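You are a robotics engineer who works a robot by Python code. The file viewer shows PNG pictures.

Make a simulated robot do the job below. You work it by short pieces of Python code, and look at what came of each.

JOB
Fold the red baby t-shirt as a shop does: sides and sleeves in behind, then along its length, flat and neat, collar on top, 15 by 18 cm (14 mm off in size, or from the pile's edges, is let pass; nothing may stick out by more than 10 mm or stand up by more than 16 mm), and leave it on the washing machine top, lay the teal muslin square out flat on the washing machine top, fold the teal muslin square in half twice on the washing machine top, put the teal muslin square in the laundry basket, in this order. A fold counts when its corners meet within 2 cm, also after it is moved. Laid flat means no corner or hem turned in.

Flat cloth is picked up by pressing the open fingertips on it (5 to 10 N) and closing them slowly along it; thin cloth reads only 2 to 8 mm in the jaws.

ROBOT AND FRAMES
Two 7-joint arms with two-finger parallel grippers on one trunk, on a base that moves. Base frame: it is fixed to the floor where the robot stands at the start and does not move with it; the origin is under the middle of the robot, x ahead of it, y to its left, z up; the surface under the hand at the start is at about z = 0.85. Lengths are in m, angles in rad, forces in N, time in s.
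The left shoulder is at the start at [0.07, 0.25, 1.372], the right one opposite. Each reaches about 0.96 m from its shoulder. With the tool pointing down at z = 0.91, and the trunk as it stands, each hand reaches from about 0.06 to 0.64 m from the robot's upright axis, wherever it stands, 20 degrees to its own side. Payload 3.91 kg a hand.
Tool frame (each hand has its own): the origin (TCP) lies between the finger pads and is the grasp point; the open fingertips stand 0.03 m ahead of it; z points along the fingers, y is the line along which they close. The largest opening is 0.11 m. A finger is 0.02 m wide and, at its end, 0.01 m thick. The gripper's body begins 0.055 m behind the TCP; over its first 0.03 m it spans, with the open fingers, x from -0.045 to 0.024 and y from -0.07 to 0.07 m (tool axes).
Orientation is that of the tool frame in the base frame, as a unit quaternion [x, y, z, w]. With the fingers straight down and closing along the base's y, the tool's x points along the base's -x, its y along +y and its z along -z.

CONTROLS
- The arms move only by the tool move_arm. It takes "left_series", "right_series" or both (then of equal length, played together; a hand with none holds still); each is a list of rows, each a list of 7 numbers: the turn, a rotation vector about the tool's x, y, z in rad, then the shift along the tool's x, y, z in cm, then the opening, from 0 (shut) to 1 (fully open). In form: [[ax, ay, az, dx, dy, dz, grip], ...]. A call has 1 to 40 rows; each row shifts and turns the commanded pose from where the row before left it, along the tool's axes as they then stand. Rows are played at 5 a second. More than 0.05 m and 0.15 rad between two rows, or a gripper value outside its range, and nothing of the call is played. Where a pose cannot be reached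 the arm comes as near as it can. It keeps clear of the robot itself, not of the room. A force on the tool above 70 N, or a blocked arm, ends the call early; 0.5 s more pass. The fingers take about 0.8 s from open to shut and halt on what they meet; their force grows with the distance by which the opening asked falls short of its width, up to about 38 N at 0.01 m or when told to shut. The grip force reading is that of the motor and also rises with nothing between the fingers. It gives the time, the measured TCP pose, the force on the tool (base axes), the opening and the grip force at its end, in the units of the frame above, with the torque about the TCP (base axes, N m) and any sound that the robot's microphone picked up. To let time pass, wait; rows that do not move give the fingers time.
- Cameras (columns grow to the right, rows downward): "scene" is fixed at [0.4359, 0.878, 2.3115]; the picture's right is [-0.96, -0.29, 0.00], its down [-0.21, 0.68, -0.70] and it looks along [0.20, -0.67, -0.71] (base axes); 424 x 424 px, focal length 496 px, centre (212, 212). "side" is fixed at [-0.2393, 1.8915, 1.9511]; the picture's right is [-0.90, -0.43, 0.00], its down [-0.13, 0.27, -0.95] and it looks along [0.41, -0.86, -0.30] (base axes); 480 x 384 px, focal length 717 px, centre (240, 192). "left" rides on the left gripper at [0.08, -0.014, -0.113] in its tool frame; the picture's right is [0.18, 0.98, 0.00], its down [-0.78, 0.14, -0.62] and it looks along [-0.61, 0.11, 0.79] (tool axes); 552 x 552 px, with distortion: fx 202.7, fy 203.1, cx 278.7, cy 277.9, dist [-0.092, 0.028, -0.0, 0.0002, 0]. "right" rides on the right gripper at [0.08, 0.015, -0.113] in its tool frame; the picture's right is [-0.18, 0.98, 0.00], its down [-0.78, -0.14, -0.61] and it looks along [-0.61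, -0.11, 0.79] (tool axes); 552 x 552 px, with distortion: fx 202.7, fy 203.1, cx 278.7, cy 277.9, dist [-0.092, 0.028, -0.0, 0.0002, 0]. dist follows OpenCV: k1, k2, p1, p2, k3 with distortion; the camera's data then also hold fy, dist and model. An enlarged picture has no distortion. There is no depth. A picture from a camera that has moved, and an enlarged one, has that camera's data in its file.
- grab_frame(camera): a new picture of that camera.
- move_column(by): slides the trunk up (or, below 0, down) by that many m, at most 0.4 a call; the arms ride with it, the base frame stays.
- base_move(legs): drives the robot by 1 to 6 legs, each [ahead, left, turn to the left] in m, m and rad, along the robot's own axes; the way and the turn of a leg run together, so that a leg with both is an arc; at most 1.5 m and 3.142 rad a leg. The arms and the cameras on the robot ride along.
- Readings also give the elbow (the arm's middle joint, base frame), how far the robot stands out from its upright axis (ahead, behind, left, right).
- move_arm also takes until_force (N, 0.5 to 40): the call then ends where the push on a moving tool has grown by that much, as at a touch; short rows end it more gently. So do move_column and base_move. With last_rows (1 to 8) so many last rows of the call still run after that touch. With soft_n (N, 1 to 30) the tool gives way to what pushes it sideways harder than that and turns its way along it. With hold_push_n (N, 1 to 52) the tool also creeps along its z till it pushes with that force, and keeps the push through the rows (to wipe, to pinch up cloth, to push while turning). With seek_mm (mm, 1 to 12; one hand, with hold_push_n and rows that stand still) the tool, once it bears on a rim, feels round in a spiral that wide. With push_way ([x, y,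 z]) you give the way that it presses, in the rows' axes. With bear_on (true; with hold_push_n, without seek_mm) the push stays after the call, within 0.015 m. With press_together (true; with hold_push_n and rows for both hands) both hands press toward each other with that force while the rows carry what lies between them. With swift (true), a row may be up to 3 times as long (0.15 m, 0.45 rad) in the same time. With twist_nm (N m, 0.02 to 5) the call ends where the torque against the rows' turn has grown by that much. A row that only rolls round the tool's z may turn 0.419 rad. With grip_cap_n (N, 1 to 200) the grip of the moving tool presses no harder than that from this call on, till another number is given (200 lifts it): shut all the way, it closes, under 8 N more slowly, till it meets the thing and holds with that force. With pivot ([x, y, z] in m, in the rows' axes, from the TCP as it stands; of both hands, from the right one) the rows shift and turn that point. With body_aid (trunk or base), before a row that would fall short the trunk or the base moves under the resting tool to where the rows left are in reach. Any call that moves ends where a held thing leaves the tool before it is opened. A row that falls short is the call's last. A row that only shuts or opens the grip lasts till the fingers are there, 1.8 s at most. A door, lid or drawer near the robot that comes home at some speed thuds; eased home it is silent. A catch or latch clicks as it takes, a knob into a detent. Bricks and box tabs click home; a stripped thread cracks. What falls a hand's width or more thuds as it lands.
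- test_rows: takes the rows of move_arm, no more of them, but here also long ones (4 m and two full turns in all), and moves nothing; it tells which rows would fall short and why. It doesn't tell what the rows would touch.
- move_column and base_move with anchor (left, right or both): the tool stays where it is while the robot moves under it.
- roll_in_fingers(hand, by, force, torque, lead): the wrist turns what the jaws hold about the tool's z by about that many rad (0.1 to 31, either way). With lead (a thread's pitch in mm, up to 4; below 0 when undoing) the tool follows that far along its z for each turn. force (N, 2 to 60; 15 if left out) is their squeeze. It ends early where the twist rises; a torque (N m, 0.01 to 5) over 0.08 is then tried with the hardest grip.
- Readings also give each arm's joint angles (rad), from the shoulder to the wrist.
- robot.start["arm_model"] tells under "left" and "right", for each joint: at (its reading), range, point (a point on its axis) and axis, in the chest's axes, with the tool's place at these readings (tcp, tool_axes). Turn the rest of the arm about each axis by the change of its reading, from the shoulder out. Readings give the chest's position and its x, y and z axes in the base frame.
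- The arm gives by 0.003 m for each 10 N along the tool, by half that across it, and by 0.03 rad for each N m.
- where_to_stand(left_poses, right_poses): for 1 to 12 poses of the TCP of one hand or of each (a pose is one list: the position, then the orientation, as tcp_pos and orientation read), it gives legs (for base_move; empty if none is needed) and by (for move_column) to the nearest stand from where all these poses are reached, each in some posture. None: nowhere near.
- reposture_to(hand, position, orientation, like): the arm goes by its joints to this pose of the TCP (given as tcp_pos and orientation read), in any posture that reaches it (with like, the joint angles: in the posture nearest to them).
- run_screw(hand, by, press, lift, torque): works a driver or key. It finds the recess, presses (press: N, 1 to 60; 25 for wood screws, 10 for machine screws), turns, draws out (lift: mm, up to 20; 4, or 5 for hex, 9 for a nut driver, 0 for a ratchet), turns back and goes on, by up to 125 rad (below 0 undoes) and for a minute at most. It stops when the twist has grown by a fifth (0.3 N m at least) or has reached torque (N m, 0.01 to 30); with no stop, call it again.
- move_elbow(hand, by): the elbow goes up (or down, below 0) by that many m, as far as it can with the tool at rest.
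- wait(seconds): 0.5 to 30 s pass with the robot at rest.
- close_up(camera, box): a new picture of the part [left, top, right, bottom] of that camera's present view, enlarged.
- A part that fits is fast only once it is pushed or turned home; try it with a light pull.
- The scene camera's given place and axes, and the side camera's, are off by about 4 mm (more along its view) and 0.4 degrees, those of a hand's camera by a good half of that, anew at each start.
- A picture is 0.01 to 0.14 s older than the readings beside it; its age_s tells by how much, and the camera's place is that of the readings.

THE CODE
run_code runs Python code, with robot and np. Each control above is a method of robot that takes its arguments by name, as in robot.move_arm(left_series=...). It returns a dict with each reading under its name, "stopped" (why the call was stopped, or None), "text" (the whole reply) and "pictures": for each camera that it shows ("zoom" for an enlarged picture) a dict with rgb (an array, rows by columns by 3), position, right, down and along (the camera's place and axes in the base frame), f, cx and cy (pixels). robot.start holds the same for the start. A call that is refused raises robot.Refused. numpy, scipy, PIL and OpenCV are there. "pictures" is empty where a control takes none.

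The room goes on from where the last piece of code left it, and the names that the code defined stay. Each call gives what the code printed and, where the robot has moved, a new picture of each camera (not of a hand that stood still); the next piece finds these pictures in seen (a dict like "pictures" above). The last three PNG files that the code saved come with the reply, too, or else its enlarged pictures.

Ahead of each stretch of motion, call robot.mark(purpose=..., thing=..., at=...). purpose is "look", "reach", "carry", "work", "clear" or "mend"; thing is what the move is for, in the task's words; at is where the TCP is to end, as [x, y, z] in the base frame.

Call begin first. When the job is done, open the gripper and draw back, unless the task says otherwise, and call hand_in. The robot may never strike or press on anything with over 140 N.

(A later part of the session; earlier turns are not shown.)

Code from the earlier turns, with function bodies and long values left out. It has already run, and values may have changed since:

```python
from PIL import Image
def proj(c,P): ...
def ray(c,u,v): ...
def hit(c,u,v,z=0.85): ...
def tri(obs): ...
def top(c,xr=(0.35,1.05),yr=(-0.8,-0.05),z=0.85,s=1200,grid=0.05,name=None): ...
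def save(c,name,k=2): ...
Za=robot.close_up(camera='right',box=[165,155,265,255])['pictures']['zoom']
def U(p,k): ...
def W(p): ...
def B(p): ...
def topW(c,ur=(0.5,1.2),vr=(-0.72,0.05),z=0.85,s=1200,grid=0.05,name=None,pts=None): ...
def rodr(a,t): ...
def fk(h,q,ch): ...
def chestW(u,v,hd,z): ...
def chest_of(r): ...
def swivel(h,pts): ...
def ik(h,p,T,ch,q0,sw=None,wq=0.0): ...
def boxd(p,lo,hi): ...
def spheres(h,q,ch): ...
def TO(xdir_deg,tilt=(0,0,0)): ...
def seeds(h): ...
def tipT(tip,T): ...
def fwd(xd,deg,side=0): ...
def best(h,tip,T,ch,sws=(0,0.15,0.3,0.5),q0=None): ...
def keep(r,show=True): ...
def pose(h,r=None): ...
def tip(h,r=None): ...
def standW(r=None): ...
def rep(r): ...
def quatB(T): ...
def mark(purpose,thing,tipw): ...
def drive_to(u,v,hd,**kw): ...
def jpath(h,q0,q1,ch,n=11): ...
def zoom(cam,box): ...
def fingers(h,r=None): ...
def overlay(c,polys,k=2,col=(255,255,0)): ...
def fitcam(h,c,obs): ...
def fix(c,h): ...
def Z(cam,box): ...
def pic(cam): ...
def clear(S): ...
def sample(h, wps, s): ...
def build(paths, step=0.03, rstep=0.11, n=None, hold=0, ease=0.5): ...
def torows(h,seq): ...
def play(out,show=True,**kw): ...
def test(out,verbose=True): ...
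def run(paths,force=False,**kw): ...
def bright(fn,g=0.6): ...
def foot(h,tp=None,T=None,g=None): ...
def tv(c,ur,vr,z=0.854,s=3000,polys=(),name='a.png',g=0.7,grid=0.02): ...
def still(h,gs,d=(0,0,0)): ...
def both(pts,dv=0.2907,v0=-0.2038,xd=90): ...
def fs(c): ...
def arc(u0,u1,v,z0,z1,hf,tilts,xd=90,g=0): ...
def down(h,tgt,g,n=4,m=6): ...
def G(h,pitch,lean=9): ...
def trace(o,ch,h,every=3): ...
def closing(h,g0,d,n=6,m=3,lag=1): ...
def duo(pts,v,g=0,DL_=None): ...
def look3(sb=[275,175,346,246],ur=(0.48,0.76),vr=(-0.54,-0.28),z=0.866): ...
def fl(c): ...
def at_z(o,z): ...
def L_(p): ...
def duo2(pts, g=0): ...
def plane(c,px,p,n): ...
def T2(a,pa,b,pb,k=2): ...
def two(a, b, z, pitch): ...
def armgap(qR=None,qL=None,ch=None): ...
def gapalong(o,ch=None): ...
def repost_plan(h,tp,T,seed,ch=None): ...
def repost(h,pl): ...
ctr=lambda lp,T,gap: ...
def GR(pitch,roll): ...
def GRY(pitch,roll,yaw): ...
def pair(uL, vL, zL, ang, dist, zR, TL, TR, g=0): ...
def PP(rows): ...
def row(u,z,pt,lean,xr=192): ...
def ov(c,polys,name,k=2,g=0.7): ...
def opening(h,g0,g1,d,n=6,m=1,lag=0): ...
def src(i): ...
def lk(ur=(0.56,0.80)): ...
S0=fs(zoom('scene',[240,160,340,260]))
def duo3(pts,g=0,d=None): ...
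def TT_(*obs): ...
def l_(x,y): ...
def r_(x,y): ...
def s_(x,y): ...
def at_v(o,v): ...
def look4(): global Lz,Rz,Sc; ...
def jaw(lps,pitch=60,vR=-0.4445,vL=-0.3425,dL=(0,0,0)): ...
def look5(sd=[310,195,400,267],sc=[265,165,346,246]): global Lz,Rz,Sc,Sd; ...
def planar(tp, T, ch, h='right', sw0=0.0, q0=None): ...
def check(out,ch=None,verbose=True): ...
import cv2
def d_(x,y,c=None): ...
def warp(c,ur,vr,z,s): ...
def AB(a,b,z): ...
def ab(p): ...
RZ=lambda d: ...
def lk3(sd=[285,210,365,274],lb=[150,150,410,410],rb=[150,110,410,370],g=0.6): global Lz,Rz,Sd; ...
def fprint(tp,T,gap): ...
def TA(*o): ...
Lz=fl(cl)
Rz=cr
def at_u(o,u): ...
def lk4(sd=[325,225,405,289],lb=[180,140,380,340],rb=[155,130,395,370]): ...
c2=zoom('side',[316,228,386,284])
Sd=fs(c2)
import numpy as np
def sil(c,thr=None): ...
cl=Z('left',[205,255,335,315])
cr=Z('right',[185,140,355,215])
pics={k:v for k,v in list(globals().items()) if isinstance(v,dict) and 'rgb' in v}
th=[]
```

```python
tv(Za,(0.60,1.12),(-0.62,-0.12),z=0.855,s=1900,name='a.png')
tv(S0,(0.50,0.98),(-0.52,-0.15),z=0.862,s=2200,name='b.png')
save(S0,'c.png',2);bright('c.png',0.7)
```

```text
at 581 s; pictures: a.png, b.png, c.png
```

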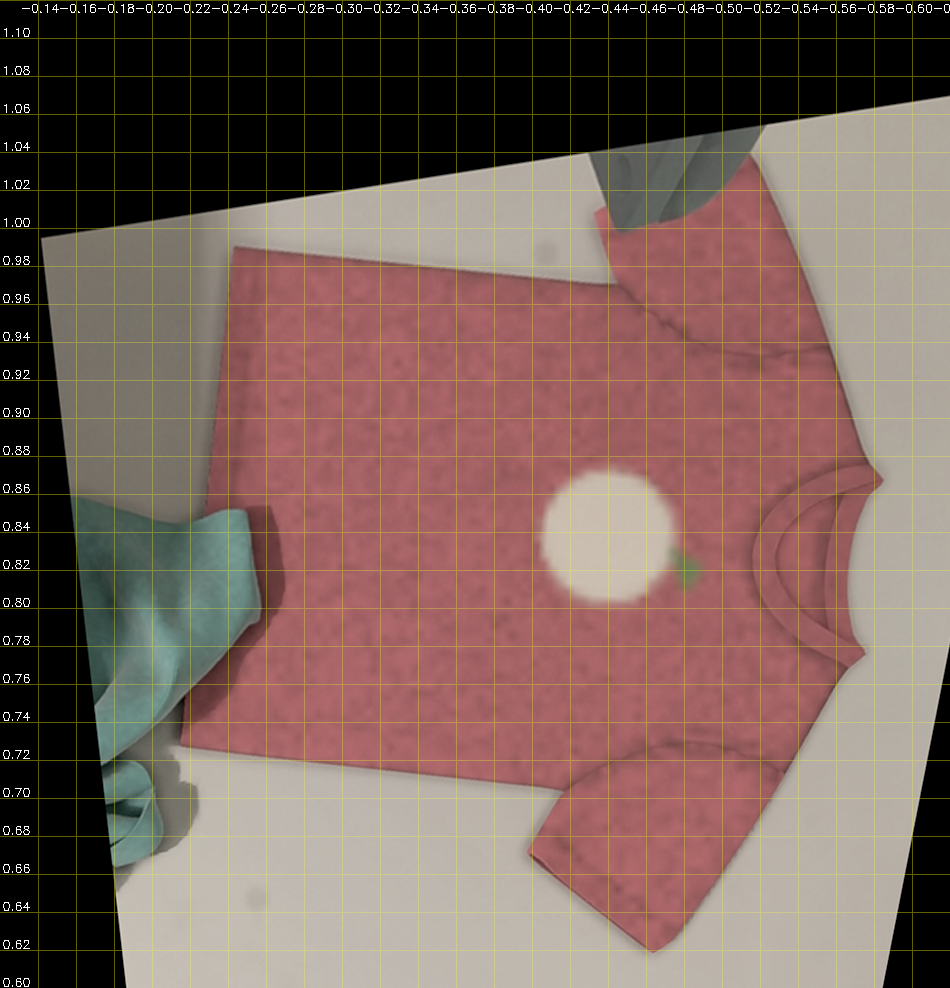

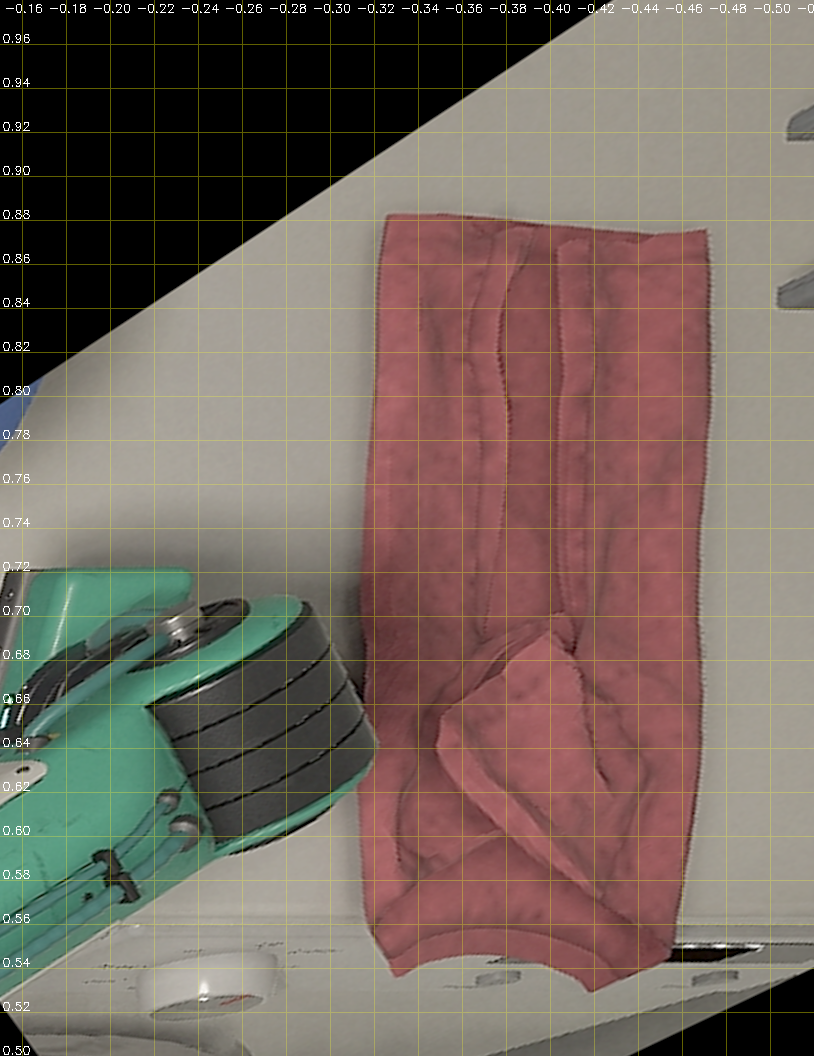

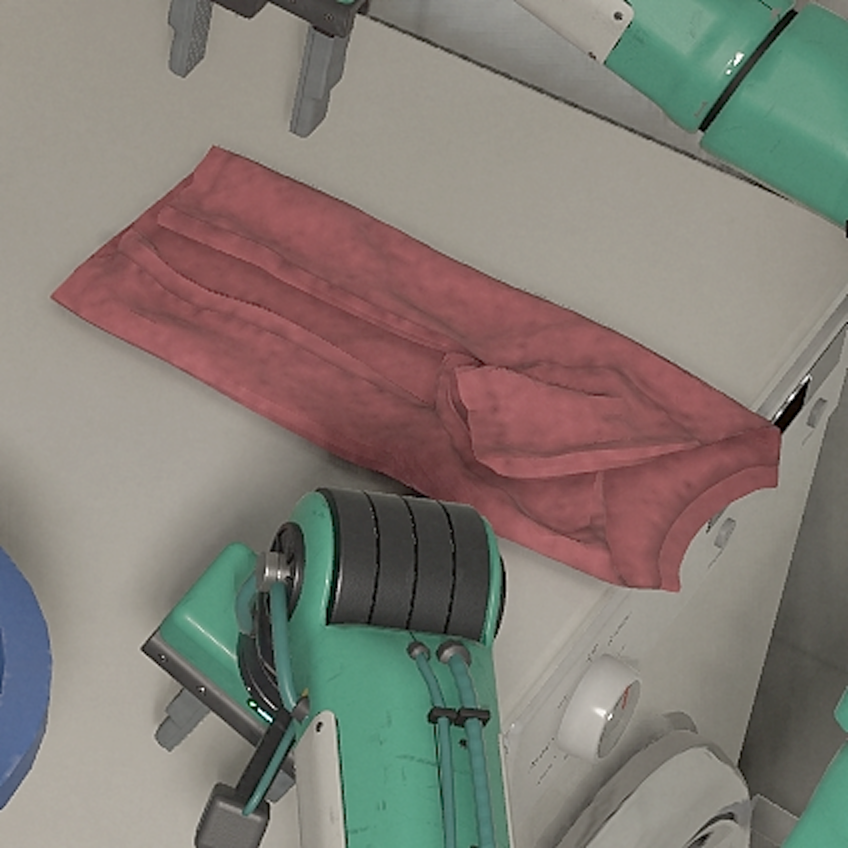

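```python
Lz1=dict(Lz);Sd1=dict(Sd)
TS=fwd(0,4);TR=fwd(180,38)
mark('work','red baby t-shirt',(0.738,-0.421,0.858))
r=run({'left':[(L_((0.733,-0.421,0.905)),TS,0.03),(L_((0.738,-0.421,0.880)),TS,0.02)],'right':[((0.617,-0.424,0.912),TR,0.088),((0.624,-0.424,0.895),TR,0.085)]},step=0.02,hold=1)
lk4(sd=[316,228,386,284],lb=[190,170,370,350],rb=[175,140,375,340])
tv(Lz,(0.68,0.79),(-0.50,-0.34),z=0.868,s=5000,name='b.png',polys=fprint((0.738,-0.421,0.868),TS,0.02))
```

```text
chk left 8 err 0.0000 marg [1.95 0.13 1.08 0.96 1.99 0.4  1.12] end sw 1.05 {'basket': 0.055}
 chk right 8 err 0.0000 marg [0.69 0.42 2.42 0.13 2.71 0.71 2.84] end sw -0.08 {'wall': 0.067}
t 583.1 stopped None stand [ 0.2101 -0.2248  0.0236  1.3684]
  left tip [ 0.7295 -0.4316  0.8751] z [ 0.07  0.   -1.  ] x [ 1.   -0.    0.07] F [0.6 0.5 0.2] gap 0.0197 gf 0.0
     q [ 0.95 -0.26 -1.48  1.02  0.86 -1.44 -1.87] elb [ 0.585 -0.087  1.148] sw 1.05 {'basket': 0.078}
  right tip [ 0.6237 -0.4244  0.8951] z [ 0.61 -0.   -0.79] x [-0.79 -0.01 -0.61] F [ 0.2 -1.1 -0.1] gap 0.0864 gf 0.1
     q [-0.45  0.02 -0.15  2.26 -0.16 -1.16  0.16] elb [ 0.127 -0.48   1.001] sw -0.08 {'wall': 0.069}
at 583 s; pictures: scene, right, left, side, a.png, c.png, b.png
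```

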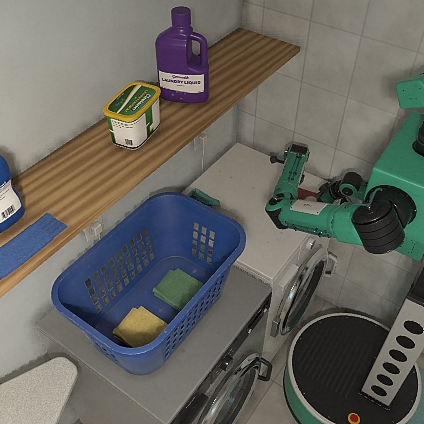

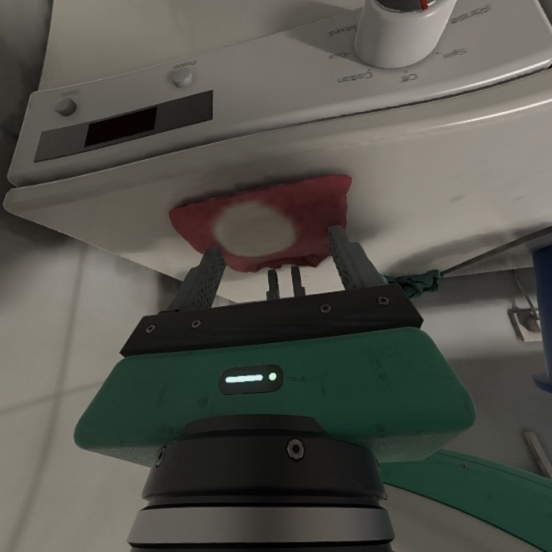

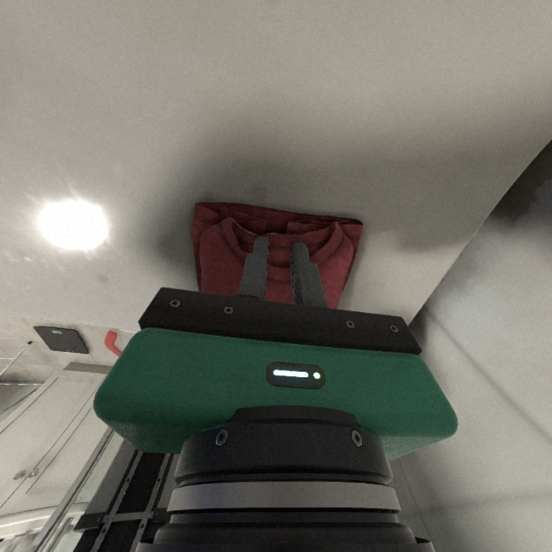

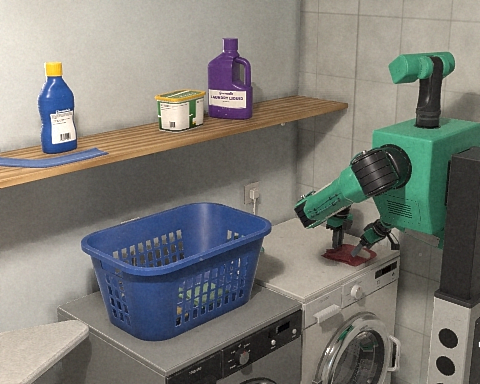

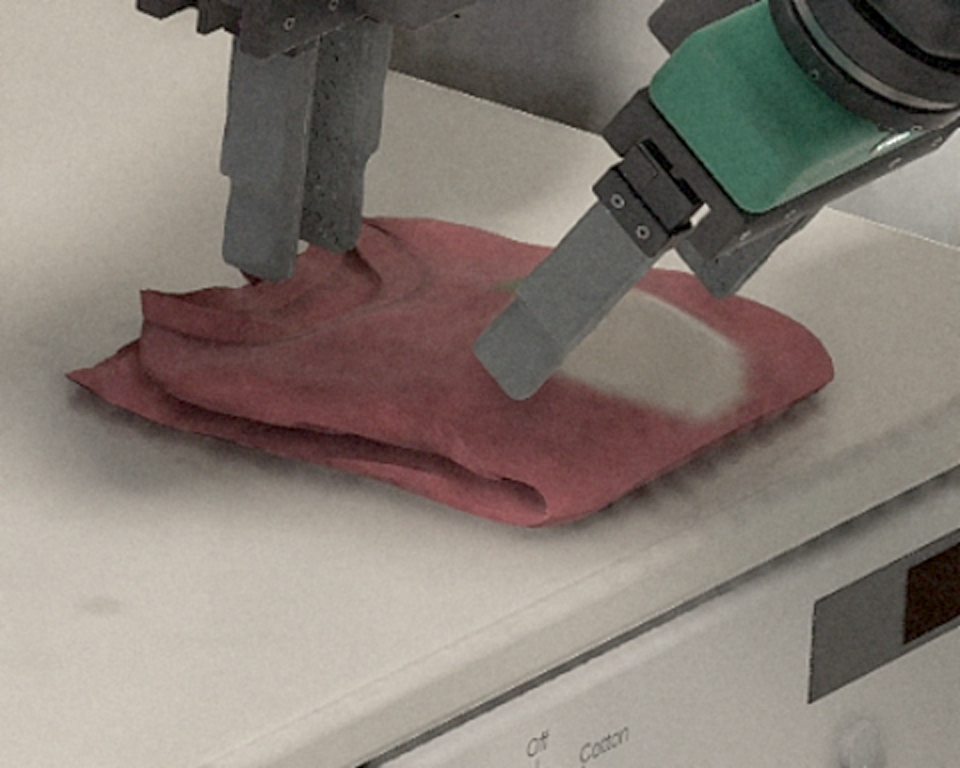

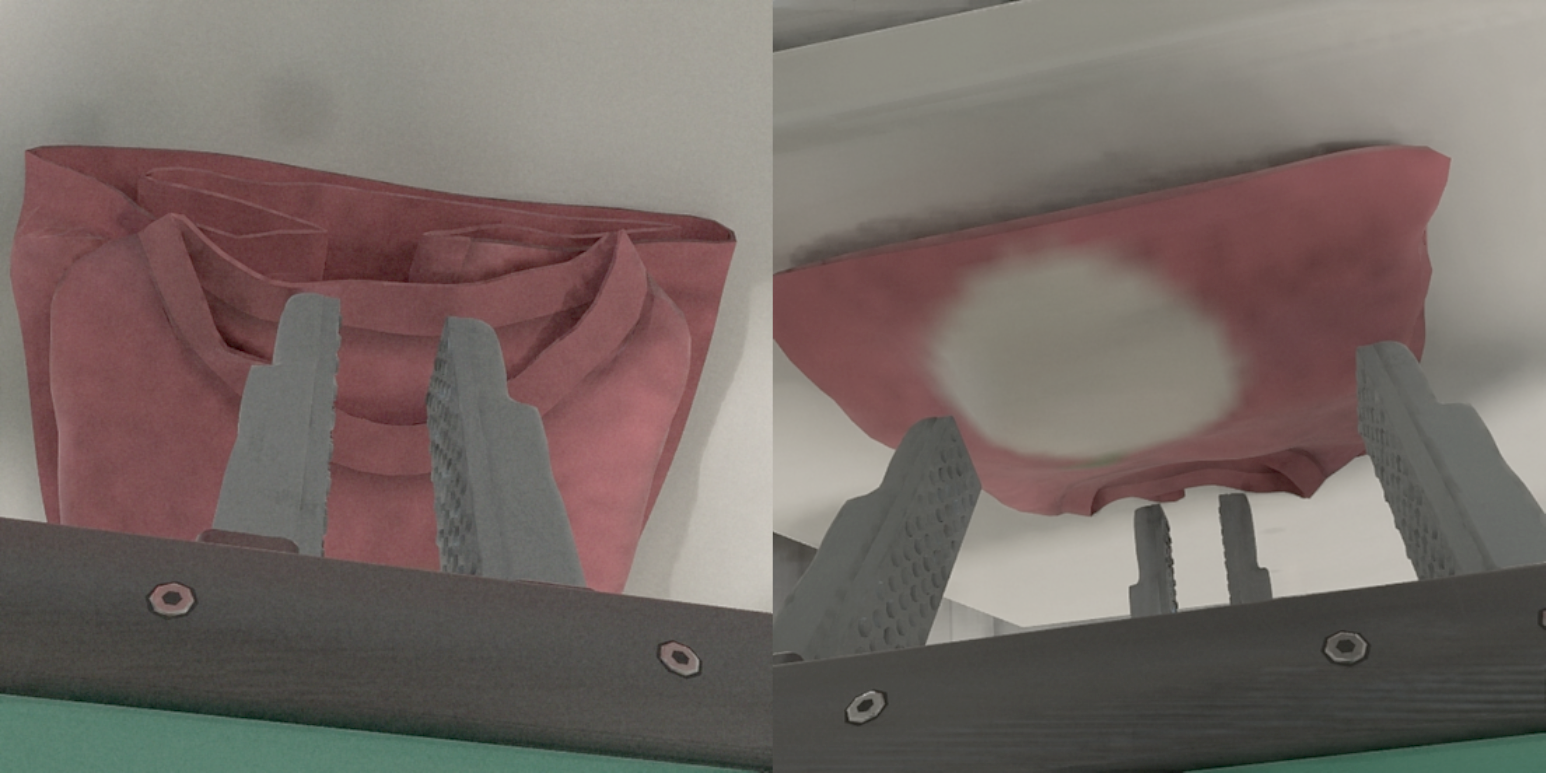

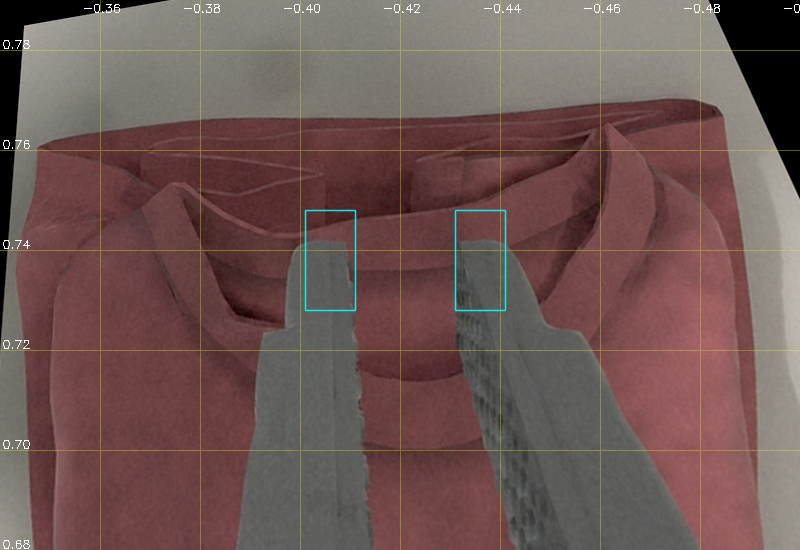

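```python
r=run({'left':[(L_((0.738,-0.421,0.855)),TS,0.02)]},step=0.005,until_force=3)
if r is not None:
    t0=tip('left')+[0,0,-0.0008]
    mark('work','red baby t-shirt',(0.609,-0.424,0.874))
    r=run({'left':[(t0,TS,0.02)]*3,'right':[((0.625,-0.424,0.881),TR,0.085),((0.620,-0.424,0.8765),TR,0.085),((0.608,-0.424,0.874),TR,0.085)]},step=0.004,hold=2)
lk4(sd=[316,228,386,284],lb=[190,170,370,350],rb=[165,150,385,370])
```

```text
chk left 7 err 0.0000 marg [2.02 0.12 1.07 0.9  2.   0.57 1.1 ] end sw 1.04 {'top': 0.069}
t 585.1 stopped stopped in row 7 (left hand): the force on the tool changed by as much as was asked; the commanded pose now lies on the row's line, as far along as the tool got stand [ 0.2101 -0.2248  0.0236  1.3684]
  left tip [ 0.7304 -0.4326  0.855 ] z [ 0.06 -0.   -1.  ] x [ 1.   -0.01  0.06] F [-0.2  0.9  2.3] gap 0.0197 gf 0.0
     q [ 0.92 -0.28 -1.49  0.96  0.85 -1.4  -1.9 ] elb [ 0.579 -0.093  1.142] sw 1.04 {'top': 0.076}
  right tip [ 0.6239 -0.4246  0.895 ] z [ 0.61 -0.   -0.79] x [-0.79 -0.01 -0.61] F [ 0.6 -0.8 -0.1] gap 0.0864 gf 0.1
     q [-0.45  0.02 -0.15  2.26 -0.16 -1.16  0.16] elb [ 0.128 -0.481  1.   ] sw -0.08 {'wall': 0.069}
 chk left 12 err 0.0000 marg [2.04 0.11 1.08 0.9  2.01 0.61 1.09] end sw 1.04 {}
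 chk right 12 err 0.0000 marg [0.65 0.42 2.42 0.26 2.7  0.85 2.83] end sw -0.09 {'wall': 0.067}
t 587.7 stopped None stand [ 0.2101 -0.2248  0.0236  1.3684]
  left tip [ 0.7298 -0.4321  0.8551] z [ 0.08 -0.   -1.  ] x [1.   0.   0.08] F [0.5 0.7 3.1] gap 0.0197 gf 0.3
     q [ 0.92 -0.27 -1.49  0.97  0.84 -1.4  -1.88] elb [ 0.578 -0.091  1.141] sw 1.04 {'top': 0.076}
  right tip [ 0.6075 -0.4234  0.8745] z [ 0.61  0.   -0.79] x [-0.79 -0.   -0.61] F [ 0.7 -1.2  0.1] gap 0.0832 gf 0.0
     q [-0.51  0.02 -0.15  2.24 -0.17 -1.08  0.18] elb [ 0.106 -0.481  1.01 ] sw -0.10 {'wall': 0.068, 'top': 0.08}
at 588 s; pictures: scene, right, left, side, a.png, c.png
```

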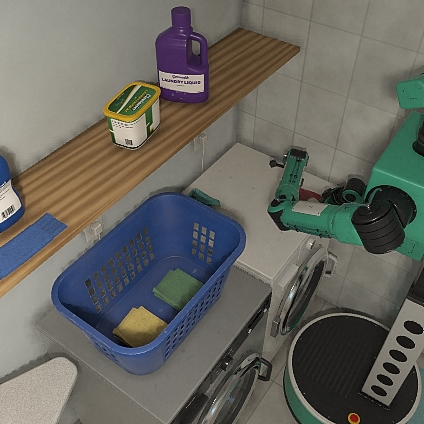

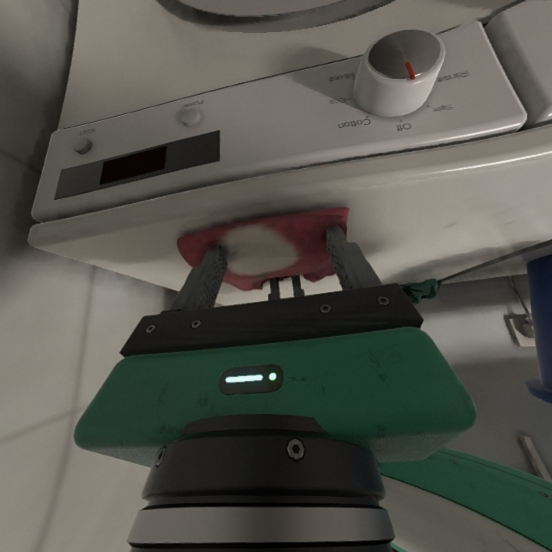

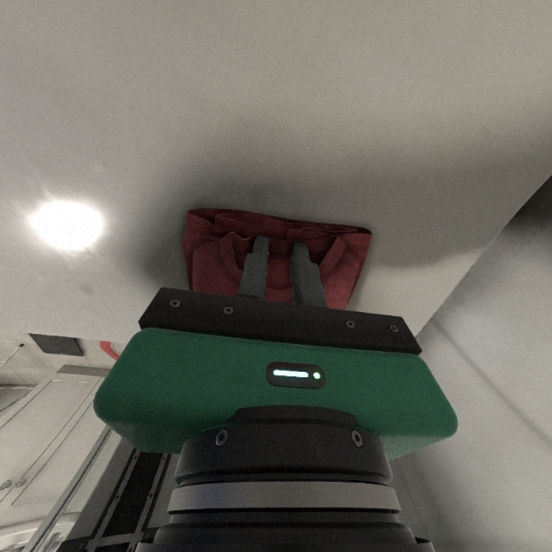

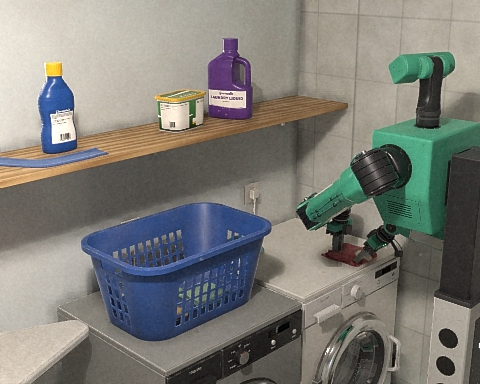

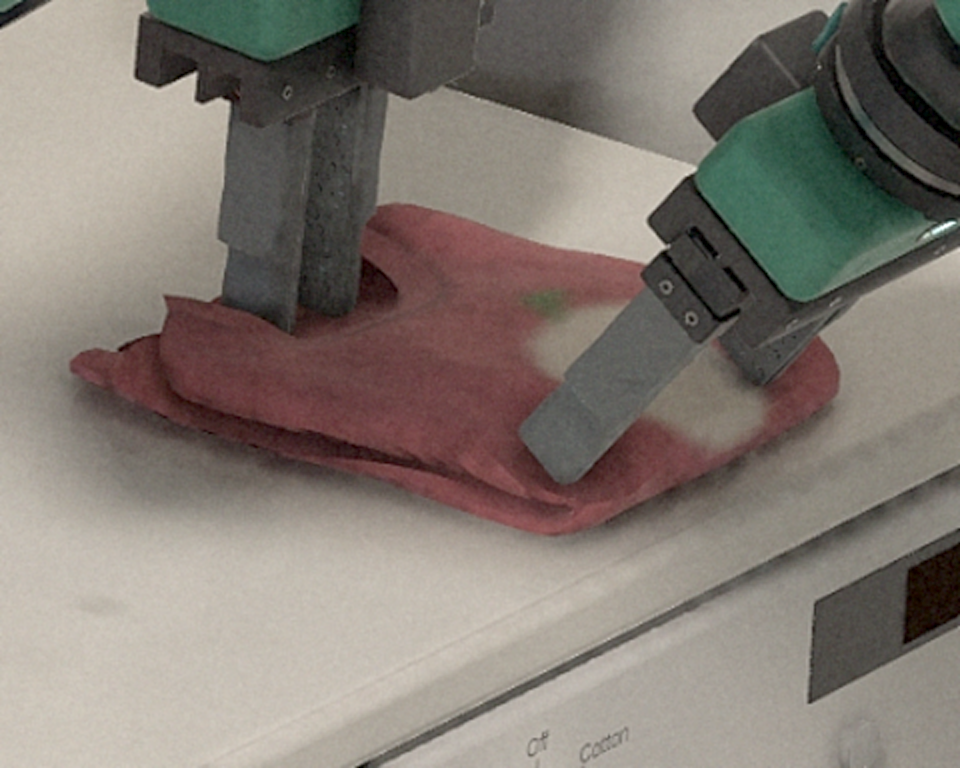

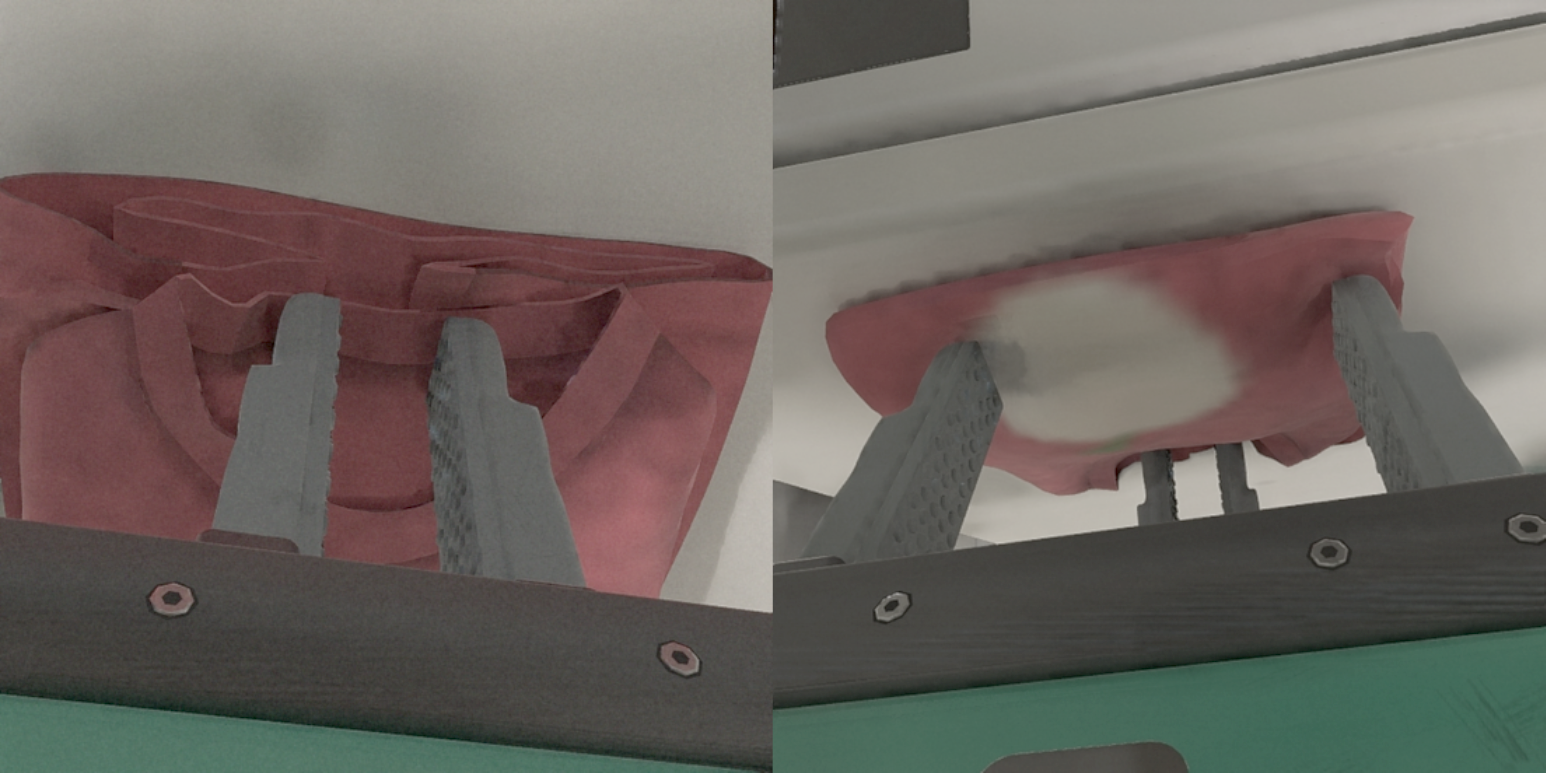

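```python
t0=tip('left')
mark('clear','red baby t-shirt',(0.595,-0.424,0.935))
r=run({'left':[(t0,TS,0.02)]*2,'right':[((0.603,-0.424,0.885),TR,0.085),((0.595,-0.424,0.935),fwd(180,36),0.098)]},step=0.015)
if r is not None and r['stopped'] is None:
    mark('clear','red baby t-shirt',(0.695,-0.421,0.975))
    r=run({'left':[(L_((0.740,-0.421,0.89)),TS,0.02),(L_((0.70,-0.421,0.975)),fwd(0,12),0.106)]},step=0.025)
lk4(sd=[316,228,386,284])
tv(Lz,(0.57,0.79),(-0.53,-0.31),z=0.866,s=4000,name='b.png',g=0.6)
```

```text
chk left 5 err 0.0000 marg [2.04 0.12 1.08 0.91 2.02 0.61 1.1 ] end sw 1.04 {}
 chk right 5 err 0.0000 marg [0.64 0.42 2.41 0.11 2.7  0.71 2.83] end sw -0.10 {'wall': 0.067}
t 589.3 stopped None stand [ 0.2101 -0.2248  0.0236  1.3684]
  left tip [ 0.7297 -0.4323  0.8551] z [ 0.08 -0.   -1.  ] x [1.   0.   0.08] F [0.5 0.7 3. ] gap 0.0197 gf 0.3
     q [ 0.92 -0.27 -1.49  0.97  0.84 -1.4  -1.88] elb [ 0.578 -0.091  1.141] sw 1.04 {'top': 0.076}
  right tip [ 0.5953 -0.4244  0.9348] z [ 0.59 -0.   -0.8 ] x [-0.8   0.01 -0.59] F [ 0.2 -1.1 -0.4] gap 0.0986 gf 0.1
     q [-0.5   0.01 -0.16  2.4  -0.17 -1.28  0.15] elb [ 0.111 -0.476  1.008] sw -0.12 {'wall': 0.075}
 chk left 6 err 0.0000 marg [1.95 0.13 1.09 0.94 2.   0.37 1.11] end sw 1.07 {'basket': 0.054}
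t 591.0 stopped None stand [ 0.2101 -0.2248  0.0236  1.3684]
  left tip [ 0.6926 -0.4318  0.9696] z [ 0.2  -0.   -0.98] x [ 0.98 -0.    0.2 ] F [0.2 0.4 0.3] gap 0.1064 gf 0.2
     q [ 1.02 -0.2  -1.48  1.38  0.79 -1.64 -1.66] elb [ 0.604 -0.062  1.166] sw 1.07 {'basket': 0.052}
  right tip [ 0.5953 -0.4243  0.9346] z [ 0.59 -0.   -0.8 ] x [-0.8   0.01 -0.59] F [ 0.3 -1.1 -0.4] gap 0.0986 gf 0.1
     q [-0.5   0.01 -0.16  2.4  -0.17 -1.28  0.15] elb [ 0.111 -0.476  1.008] sw -0.12 {'wall': 0.074}
at 591 s; pictures: scene, right, left, side, a.png, c.png, b.png
```

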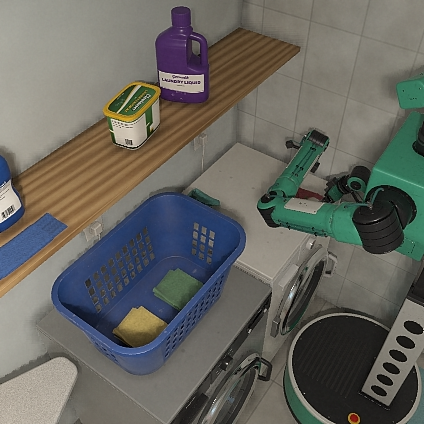

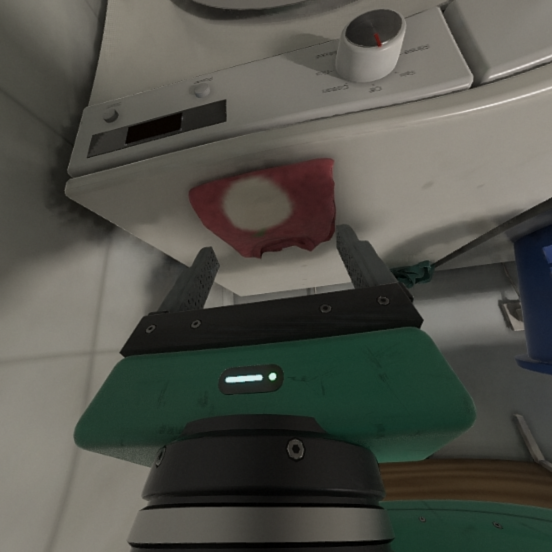

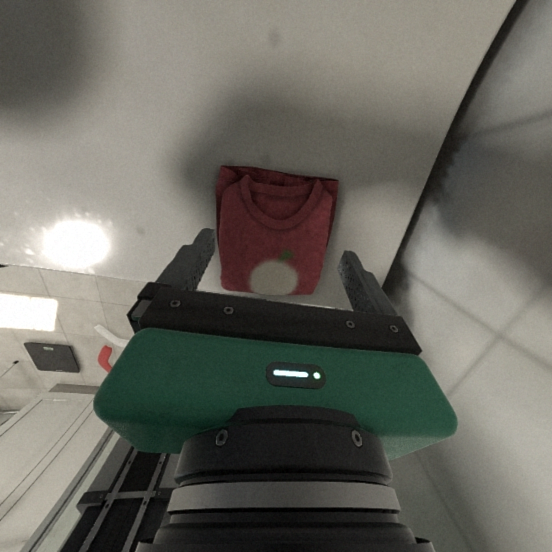

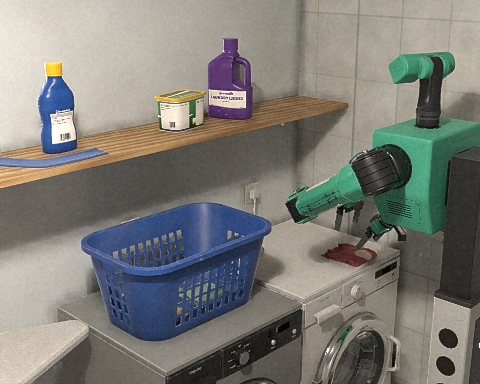

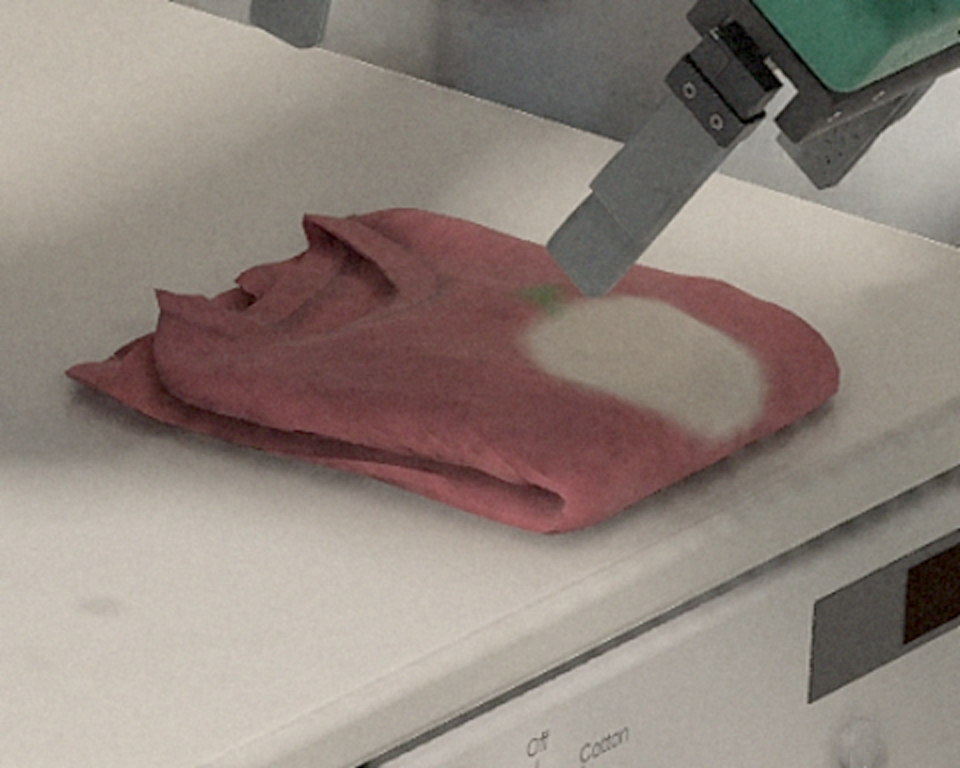

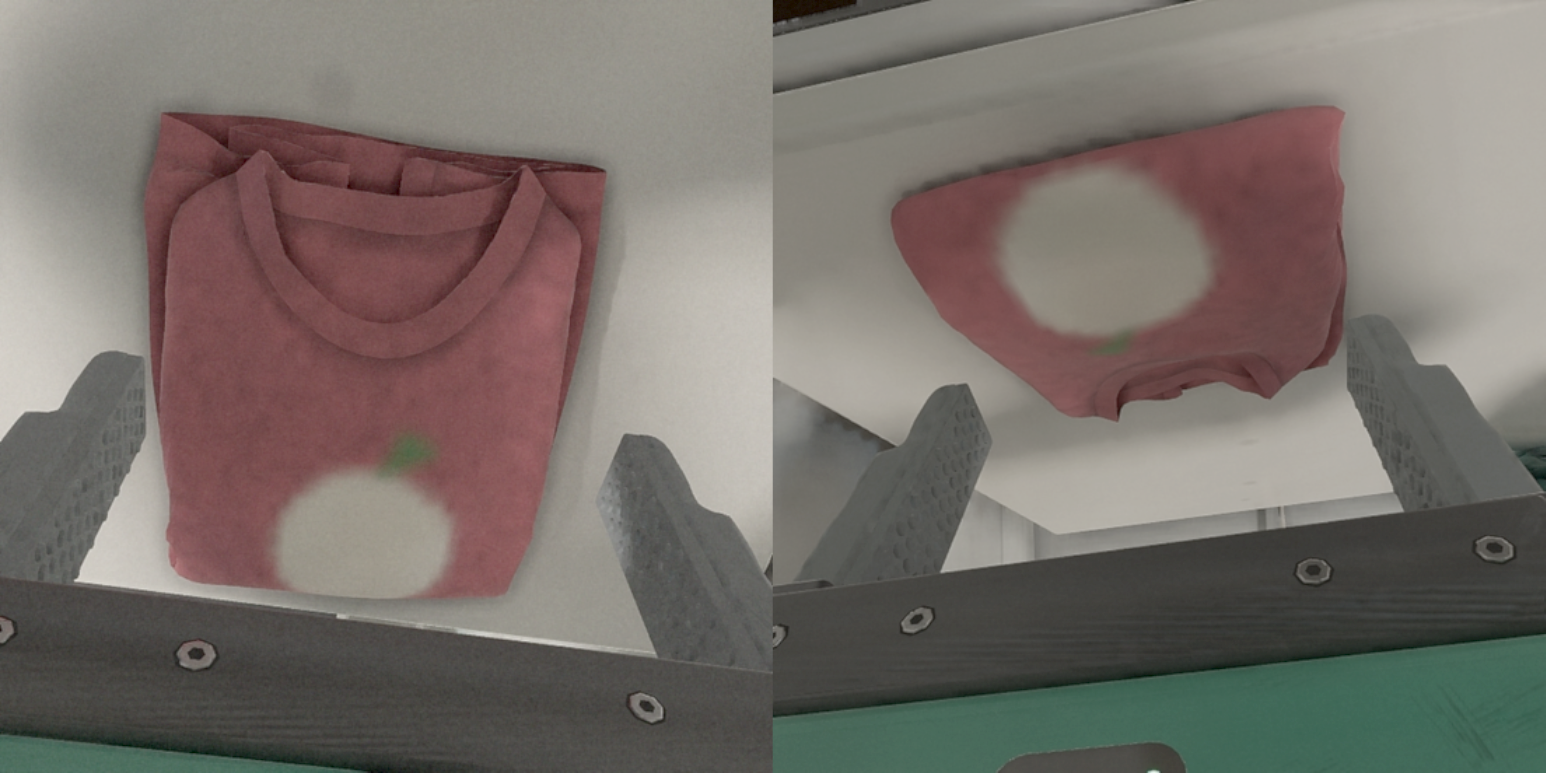

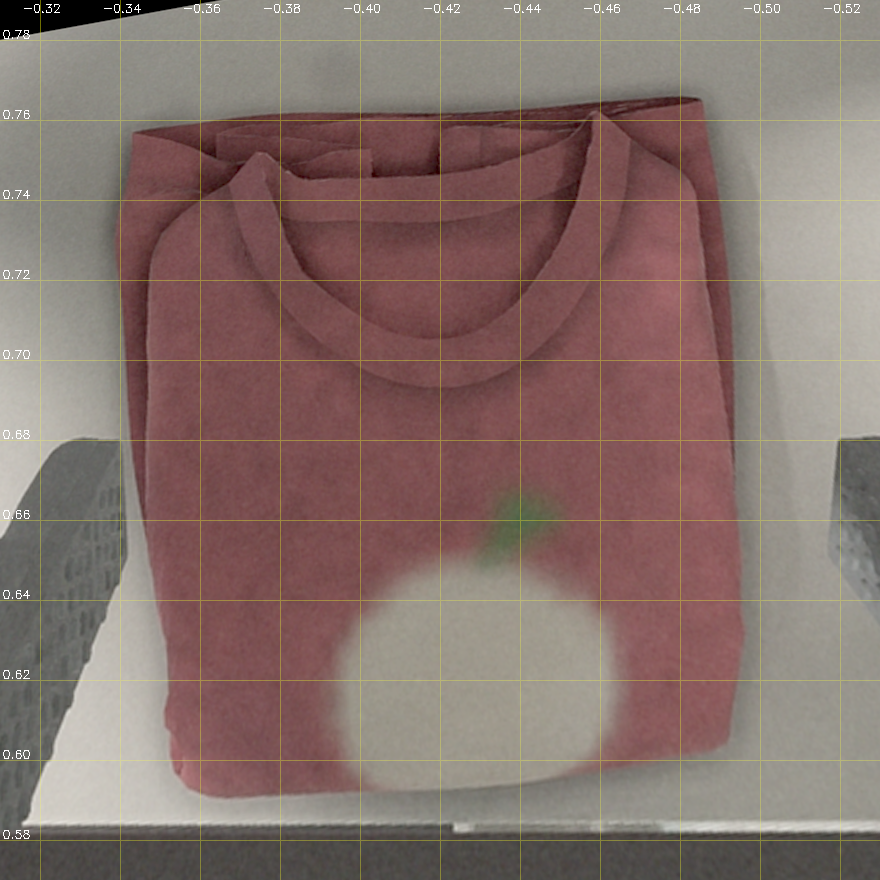

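```python
for px in [(305,215),(400,208),(470,222),(540,247),(680,275),(750,293),(800,318),(828,350),(839,380),(830,400)]: print(px,at_v(d_(*px),-0.478))
print('leaf',TT_(l_(408,455),d_(541,297)))
print('tipL',TT_(l_(263,150),d_(156,290)),'tipR',TT_(l_(527,166),d_(304,214)))
print('collar front',TT_(l_(388,325),r_(1190,365)))
print('hem L',TT_(l_(162,112),d_(66,373)))
for px in [(566,508),(545,532),(530,482),(480,455),(400,432),(300,420),(200,400)]: print(px,at_v(d_(*px),-0.353))
```

```text
(305, 215) [ 0.7666 -0.478   0.8671]
(400, 208) [ 0.7325 -0.478   0.8789]
(470, 222) [ 0.7074 -0.478   0.8816]
(540, 247) [ 0.6824 -0.478   0.8808]
(680, 275) [ 0.6336 -0.478   0.886 ]
(750, 293) [ 0.6096 -0.478   0.8874]
(800, 318) [ 0.5924 -0.478   0.8847]
(828, 350) [ 0.5825 -0.478   0.8778]
(839, 380) [ 0.5782 -0.478   0.8699]
(830, 400) [ 0.5808 -0.478   0.863 ]
leaf (array([ 0.6603, -0.4408,  0.881 ]), array([4.5, 4.5]))
tipL (array([ 0.7492, -0.3784,  0.8776]), array([3.5, 3.5])) tipR (array([ 0.7588, -0.4601,  0.8745]), array([4., 4.]))
collar front (array([ 0.7068, -0.4229,  0.8752]), array([0.1, 0.1]))
hem L (array([ 0.7543, -0.3443,  0.8608]), array([3.6, 3.6]))
(566, 508) [ 0.5822 -0.353   0.8679]
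(545, 532) [ 0.5887 -0.353   0.8587]
(530, 482) [ 0.5945 -0.353   0.8719]
(480, 455) [ 0.6116 -0.353   0.8748]
(400, 432) [ 0.6389 -0.353   0.8736]
(300, 420) [ 0.6733 -0.353   0.8669]
(200, 400) [ 0.7085 -0.353   0.8626]
at 591 s; pictures: none, as the robot has not moved
```

```python
TS=fwd(0,4);TR=fwd(180,38)
mark('work','red baby t-shirt',(0.761,-0.423,0.858))
r=run({'left':[(L_((0.757,-0.423,0.905)),TS,0.03),(L_((0.7615,-0.423,0.872)),TS,0.02)],'right':[((0.622,-0.456,0.910),TR,0.04),((0.630,-0.458,0.890),TR,0.032)]},step=0.02)
if r is not None and r['stopped'] is None:
    r=run({'left':[(L_((0.7615,-0.423,0.853)),TS,0.02)]},step=0.005,until_force=3)
lk4(sd=[316,228,386,284],lb=[180,170,380,370],rb=[165,150,385,370])
```

```text
chk left 8 err 0.0000 marg [1.95 0.09 1.1  0.83 1.99 0.4  1.04] end sw 1.04 {'basket': 0.055}
 chk right 8 err 0.0000 marg [0.67 0.42 2.42 0.12 2.72 0.73 2.86] end sw 0.07 {'wall': 0.046}
t 593.1 stopped None stand [ 0.2101 -0.2248  0.0236  1.3684]
  left tip [ 0.7537 -0.434   0.8666] z [ 0.07  0.   -1.  ] x [ 1.   -0.    0.07] F [ 0.   0.2 -0.1] gap 0.02 gf 0.1
     q [ 0.95 -0.3  -1.46  0.88  0.86 -1.4  -1.96] elb [ 0.582 -0.103  1.153] sw 1.04 {}
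  right tip [ 0.6298 -0.4583  0.8897] z [ 0.61  0.   -0.79] x [-0.79  0.   -0.61] F [ 0.5 -0.8 -0.4] gap 0.0313 gf 0.0
     q [-0.44  0.08 -0.07  2.25 -0.04 -1.15  0.14] elb [ 0.131 -0.504  1.   ] sw 0.07 {'wall': 0.046}
 chk left 5 err 0.0000 marg [2.02 0.07 1.1  0.78 2.   0.62 1.02] end sw 1.03 {'top': 0.067}
t 594.8 stopped stopped in row 5 (left hand): the force on the tool changed by as much as was asked; the commanded pose now lies on the row's line, as far along as the tool got stand [ 0.2101 -0.2248  0.0236  1.3684]
  left tip [ 0.7539 -0.4339  0.8544] z [ 0.07 -0.   -1.  ] x [1.   0.01 0.07] F [0.  0.9 2.2] gap 0.02 gf 0.0
     q [ 0.94 -0.31 -1.46  0.86  0.85 -1.37 -1.96] elb [ 0.578 -0.106  1.149] sw 1.03 {'top': 0.075}
  right tip [ 0.6298 -0.4583  0.8898] z [ 0.61  0.   -0.79] x [-0.79  0.   -0.61] F [ 0.3 -1.1 -0.2] gap 0.0313 gf 0.0
     q [-0.44  0.08 -0.07  2.25 -0.04 -1.15  0.14] elb [ 0.131 -0.504  1.   ] sw 0.07 {'wall': 0.045}
at 595 s; pictures: scene, right, left, side, a.png, c.png
```

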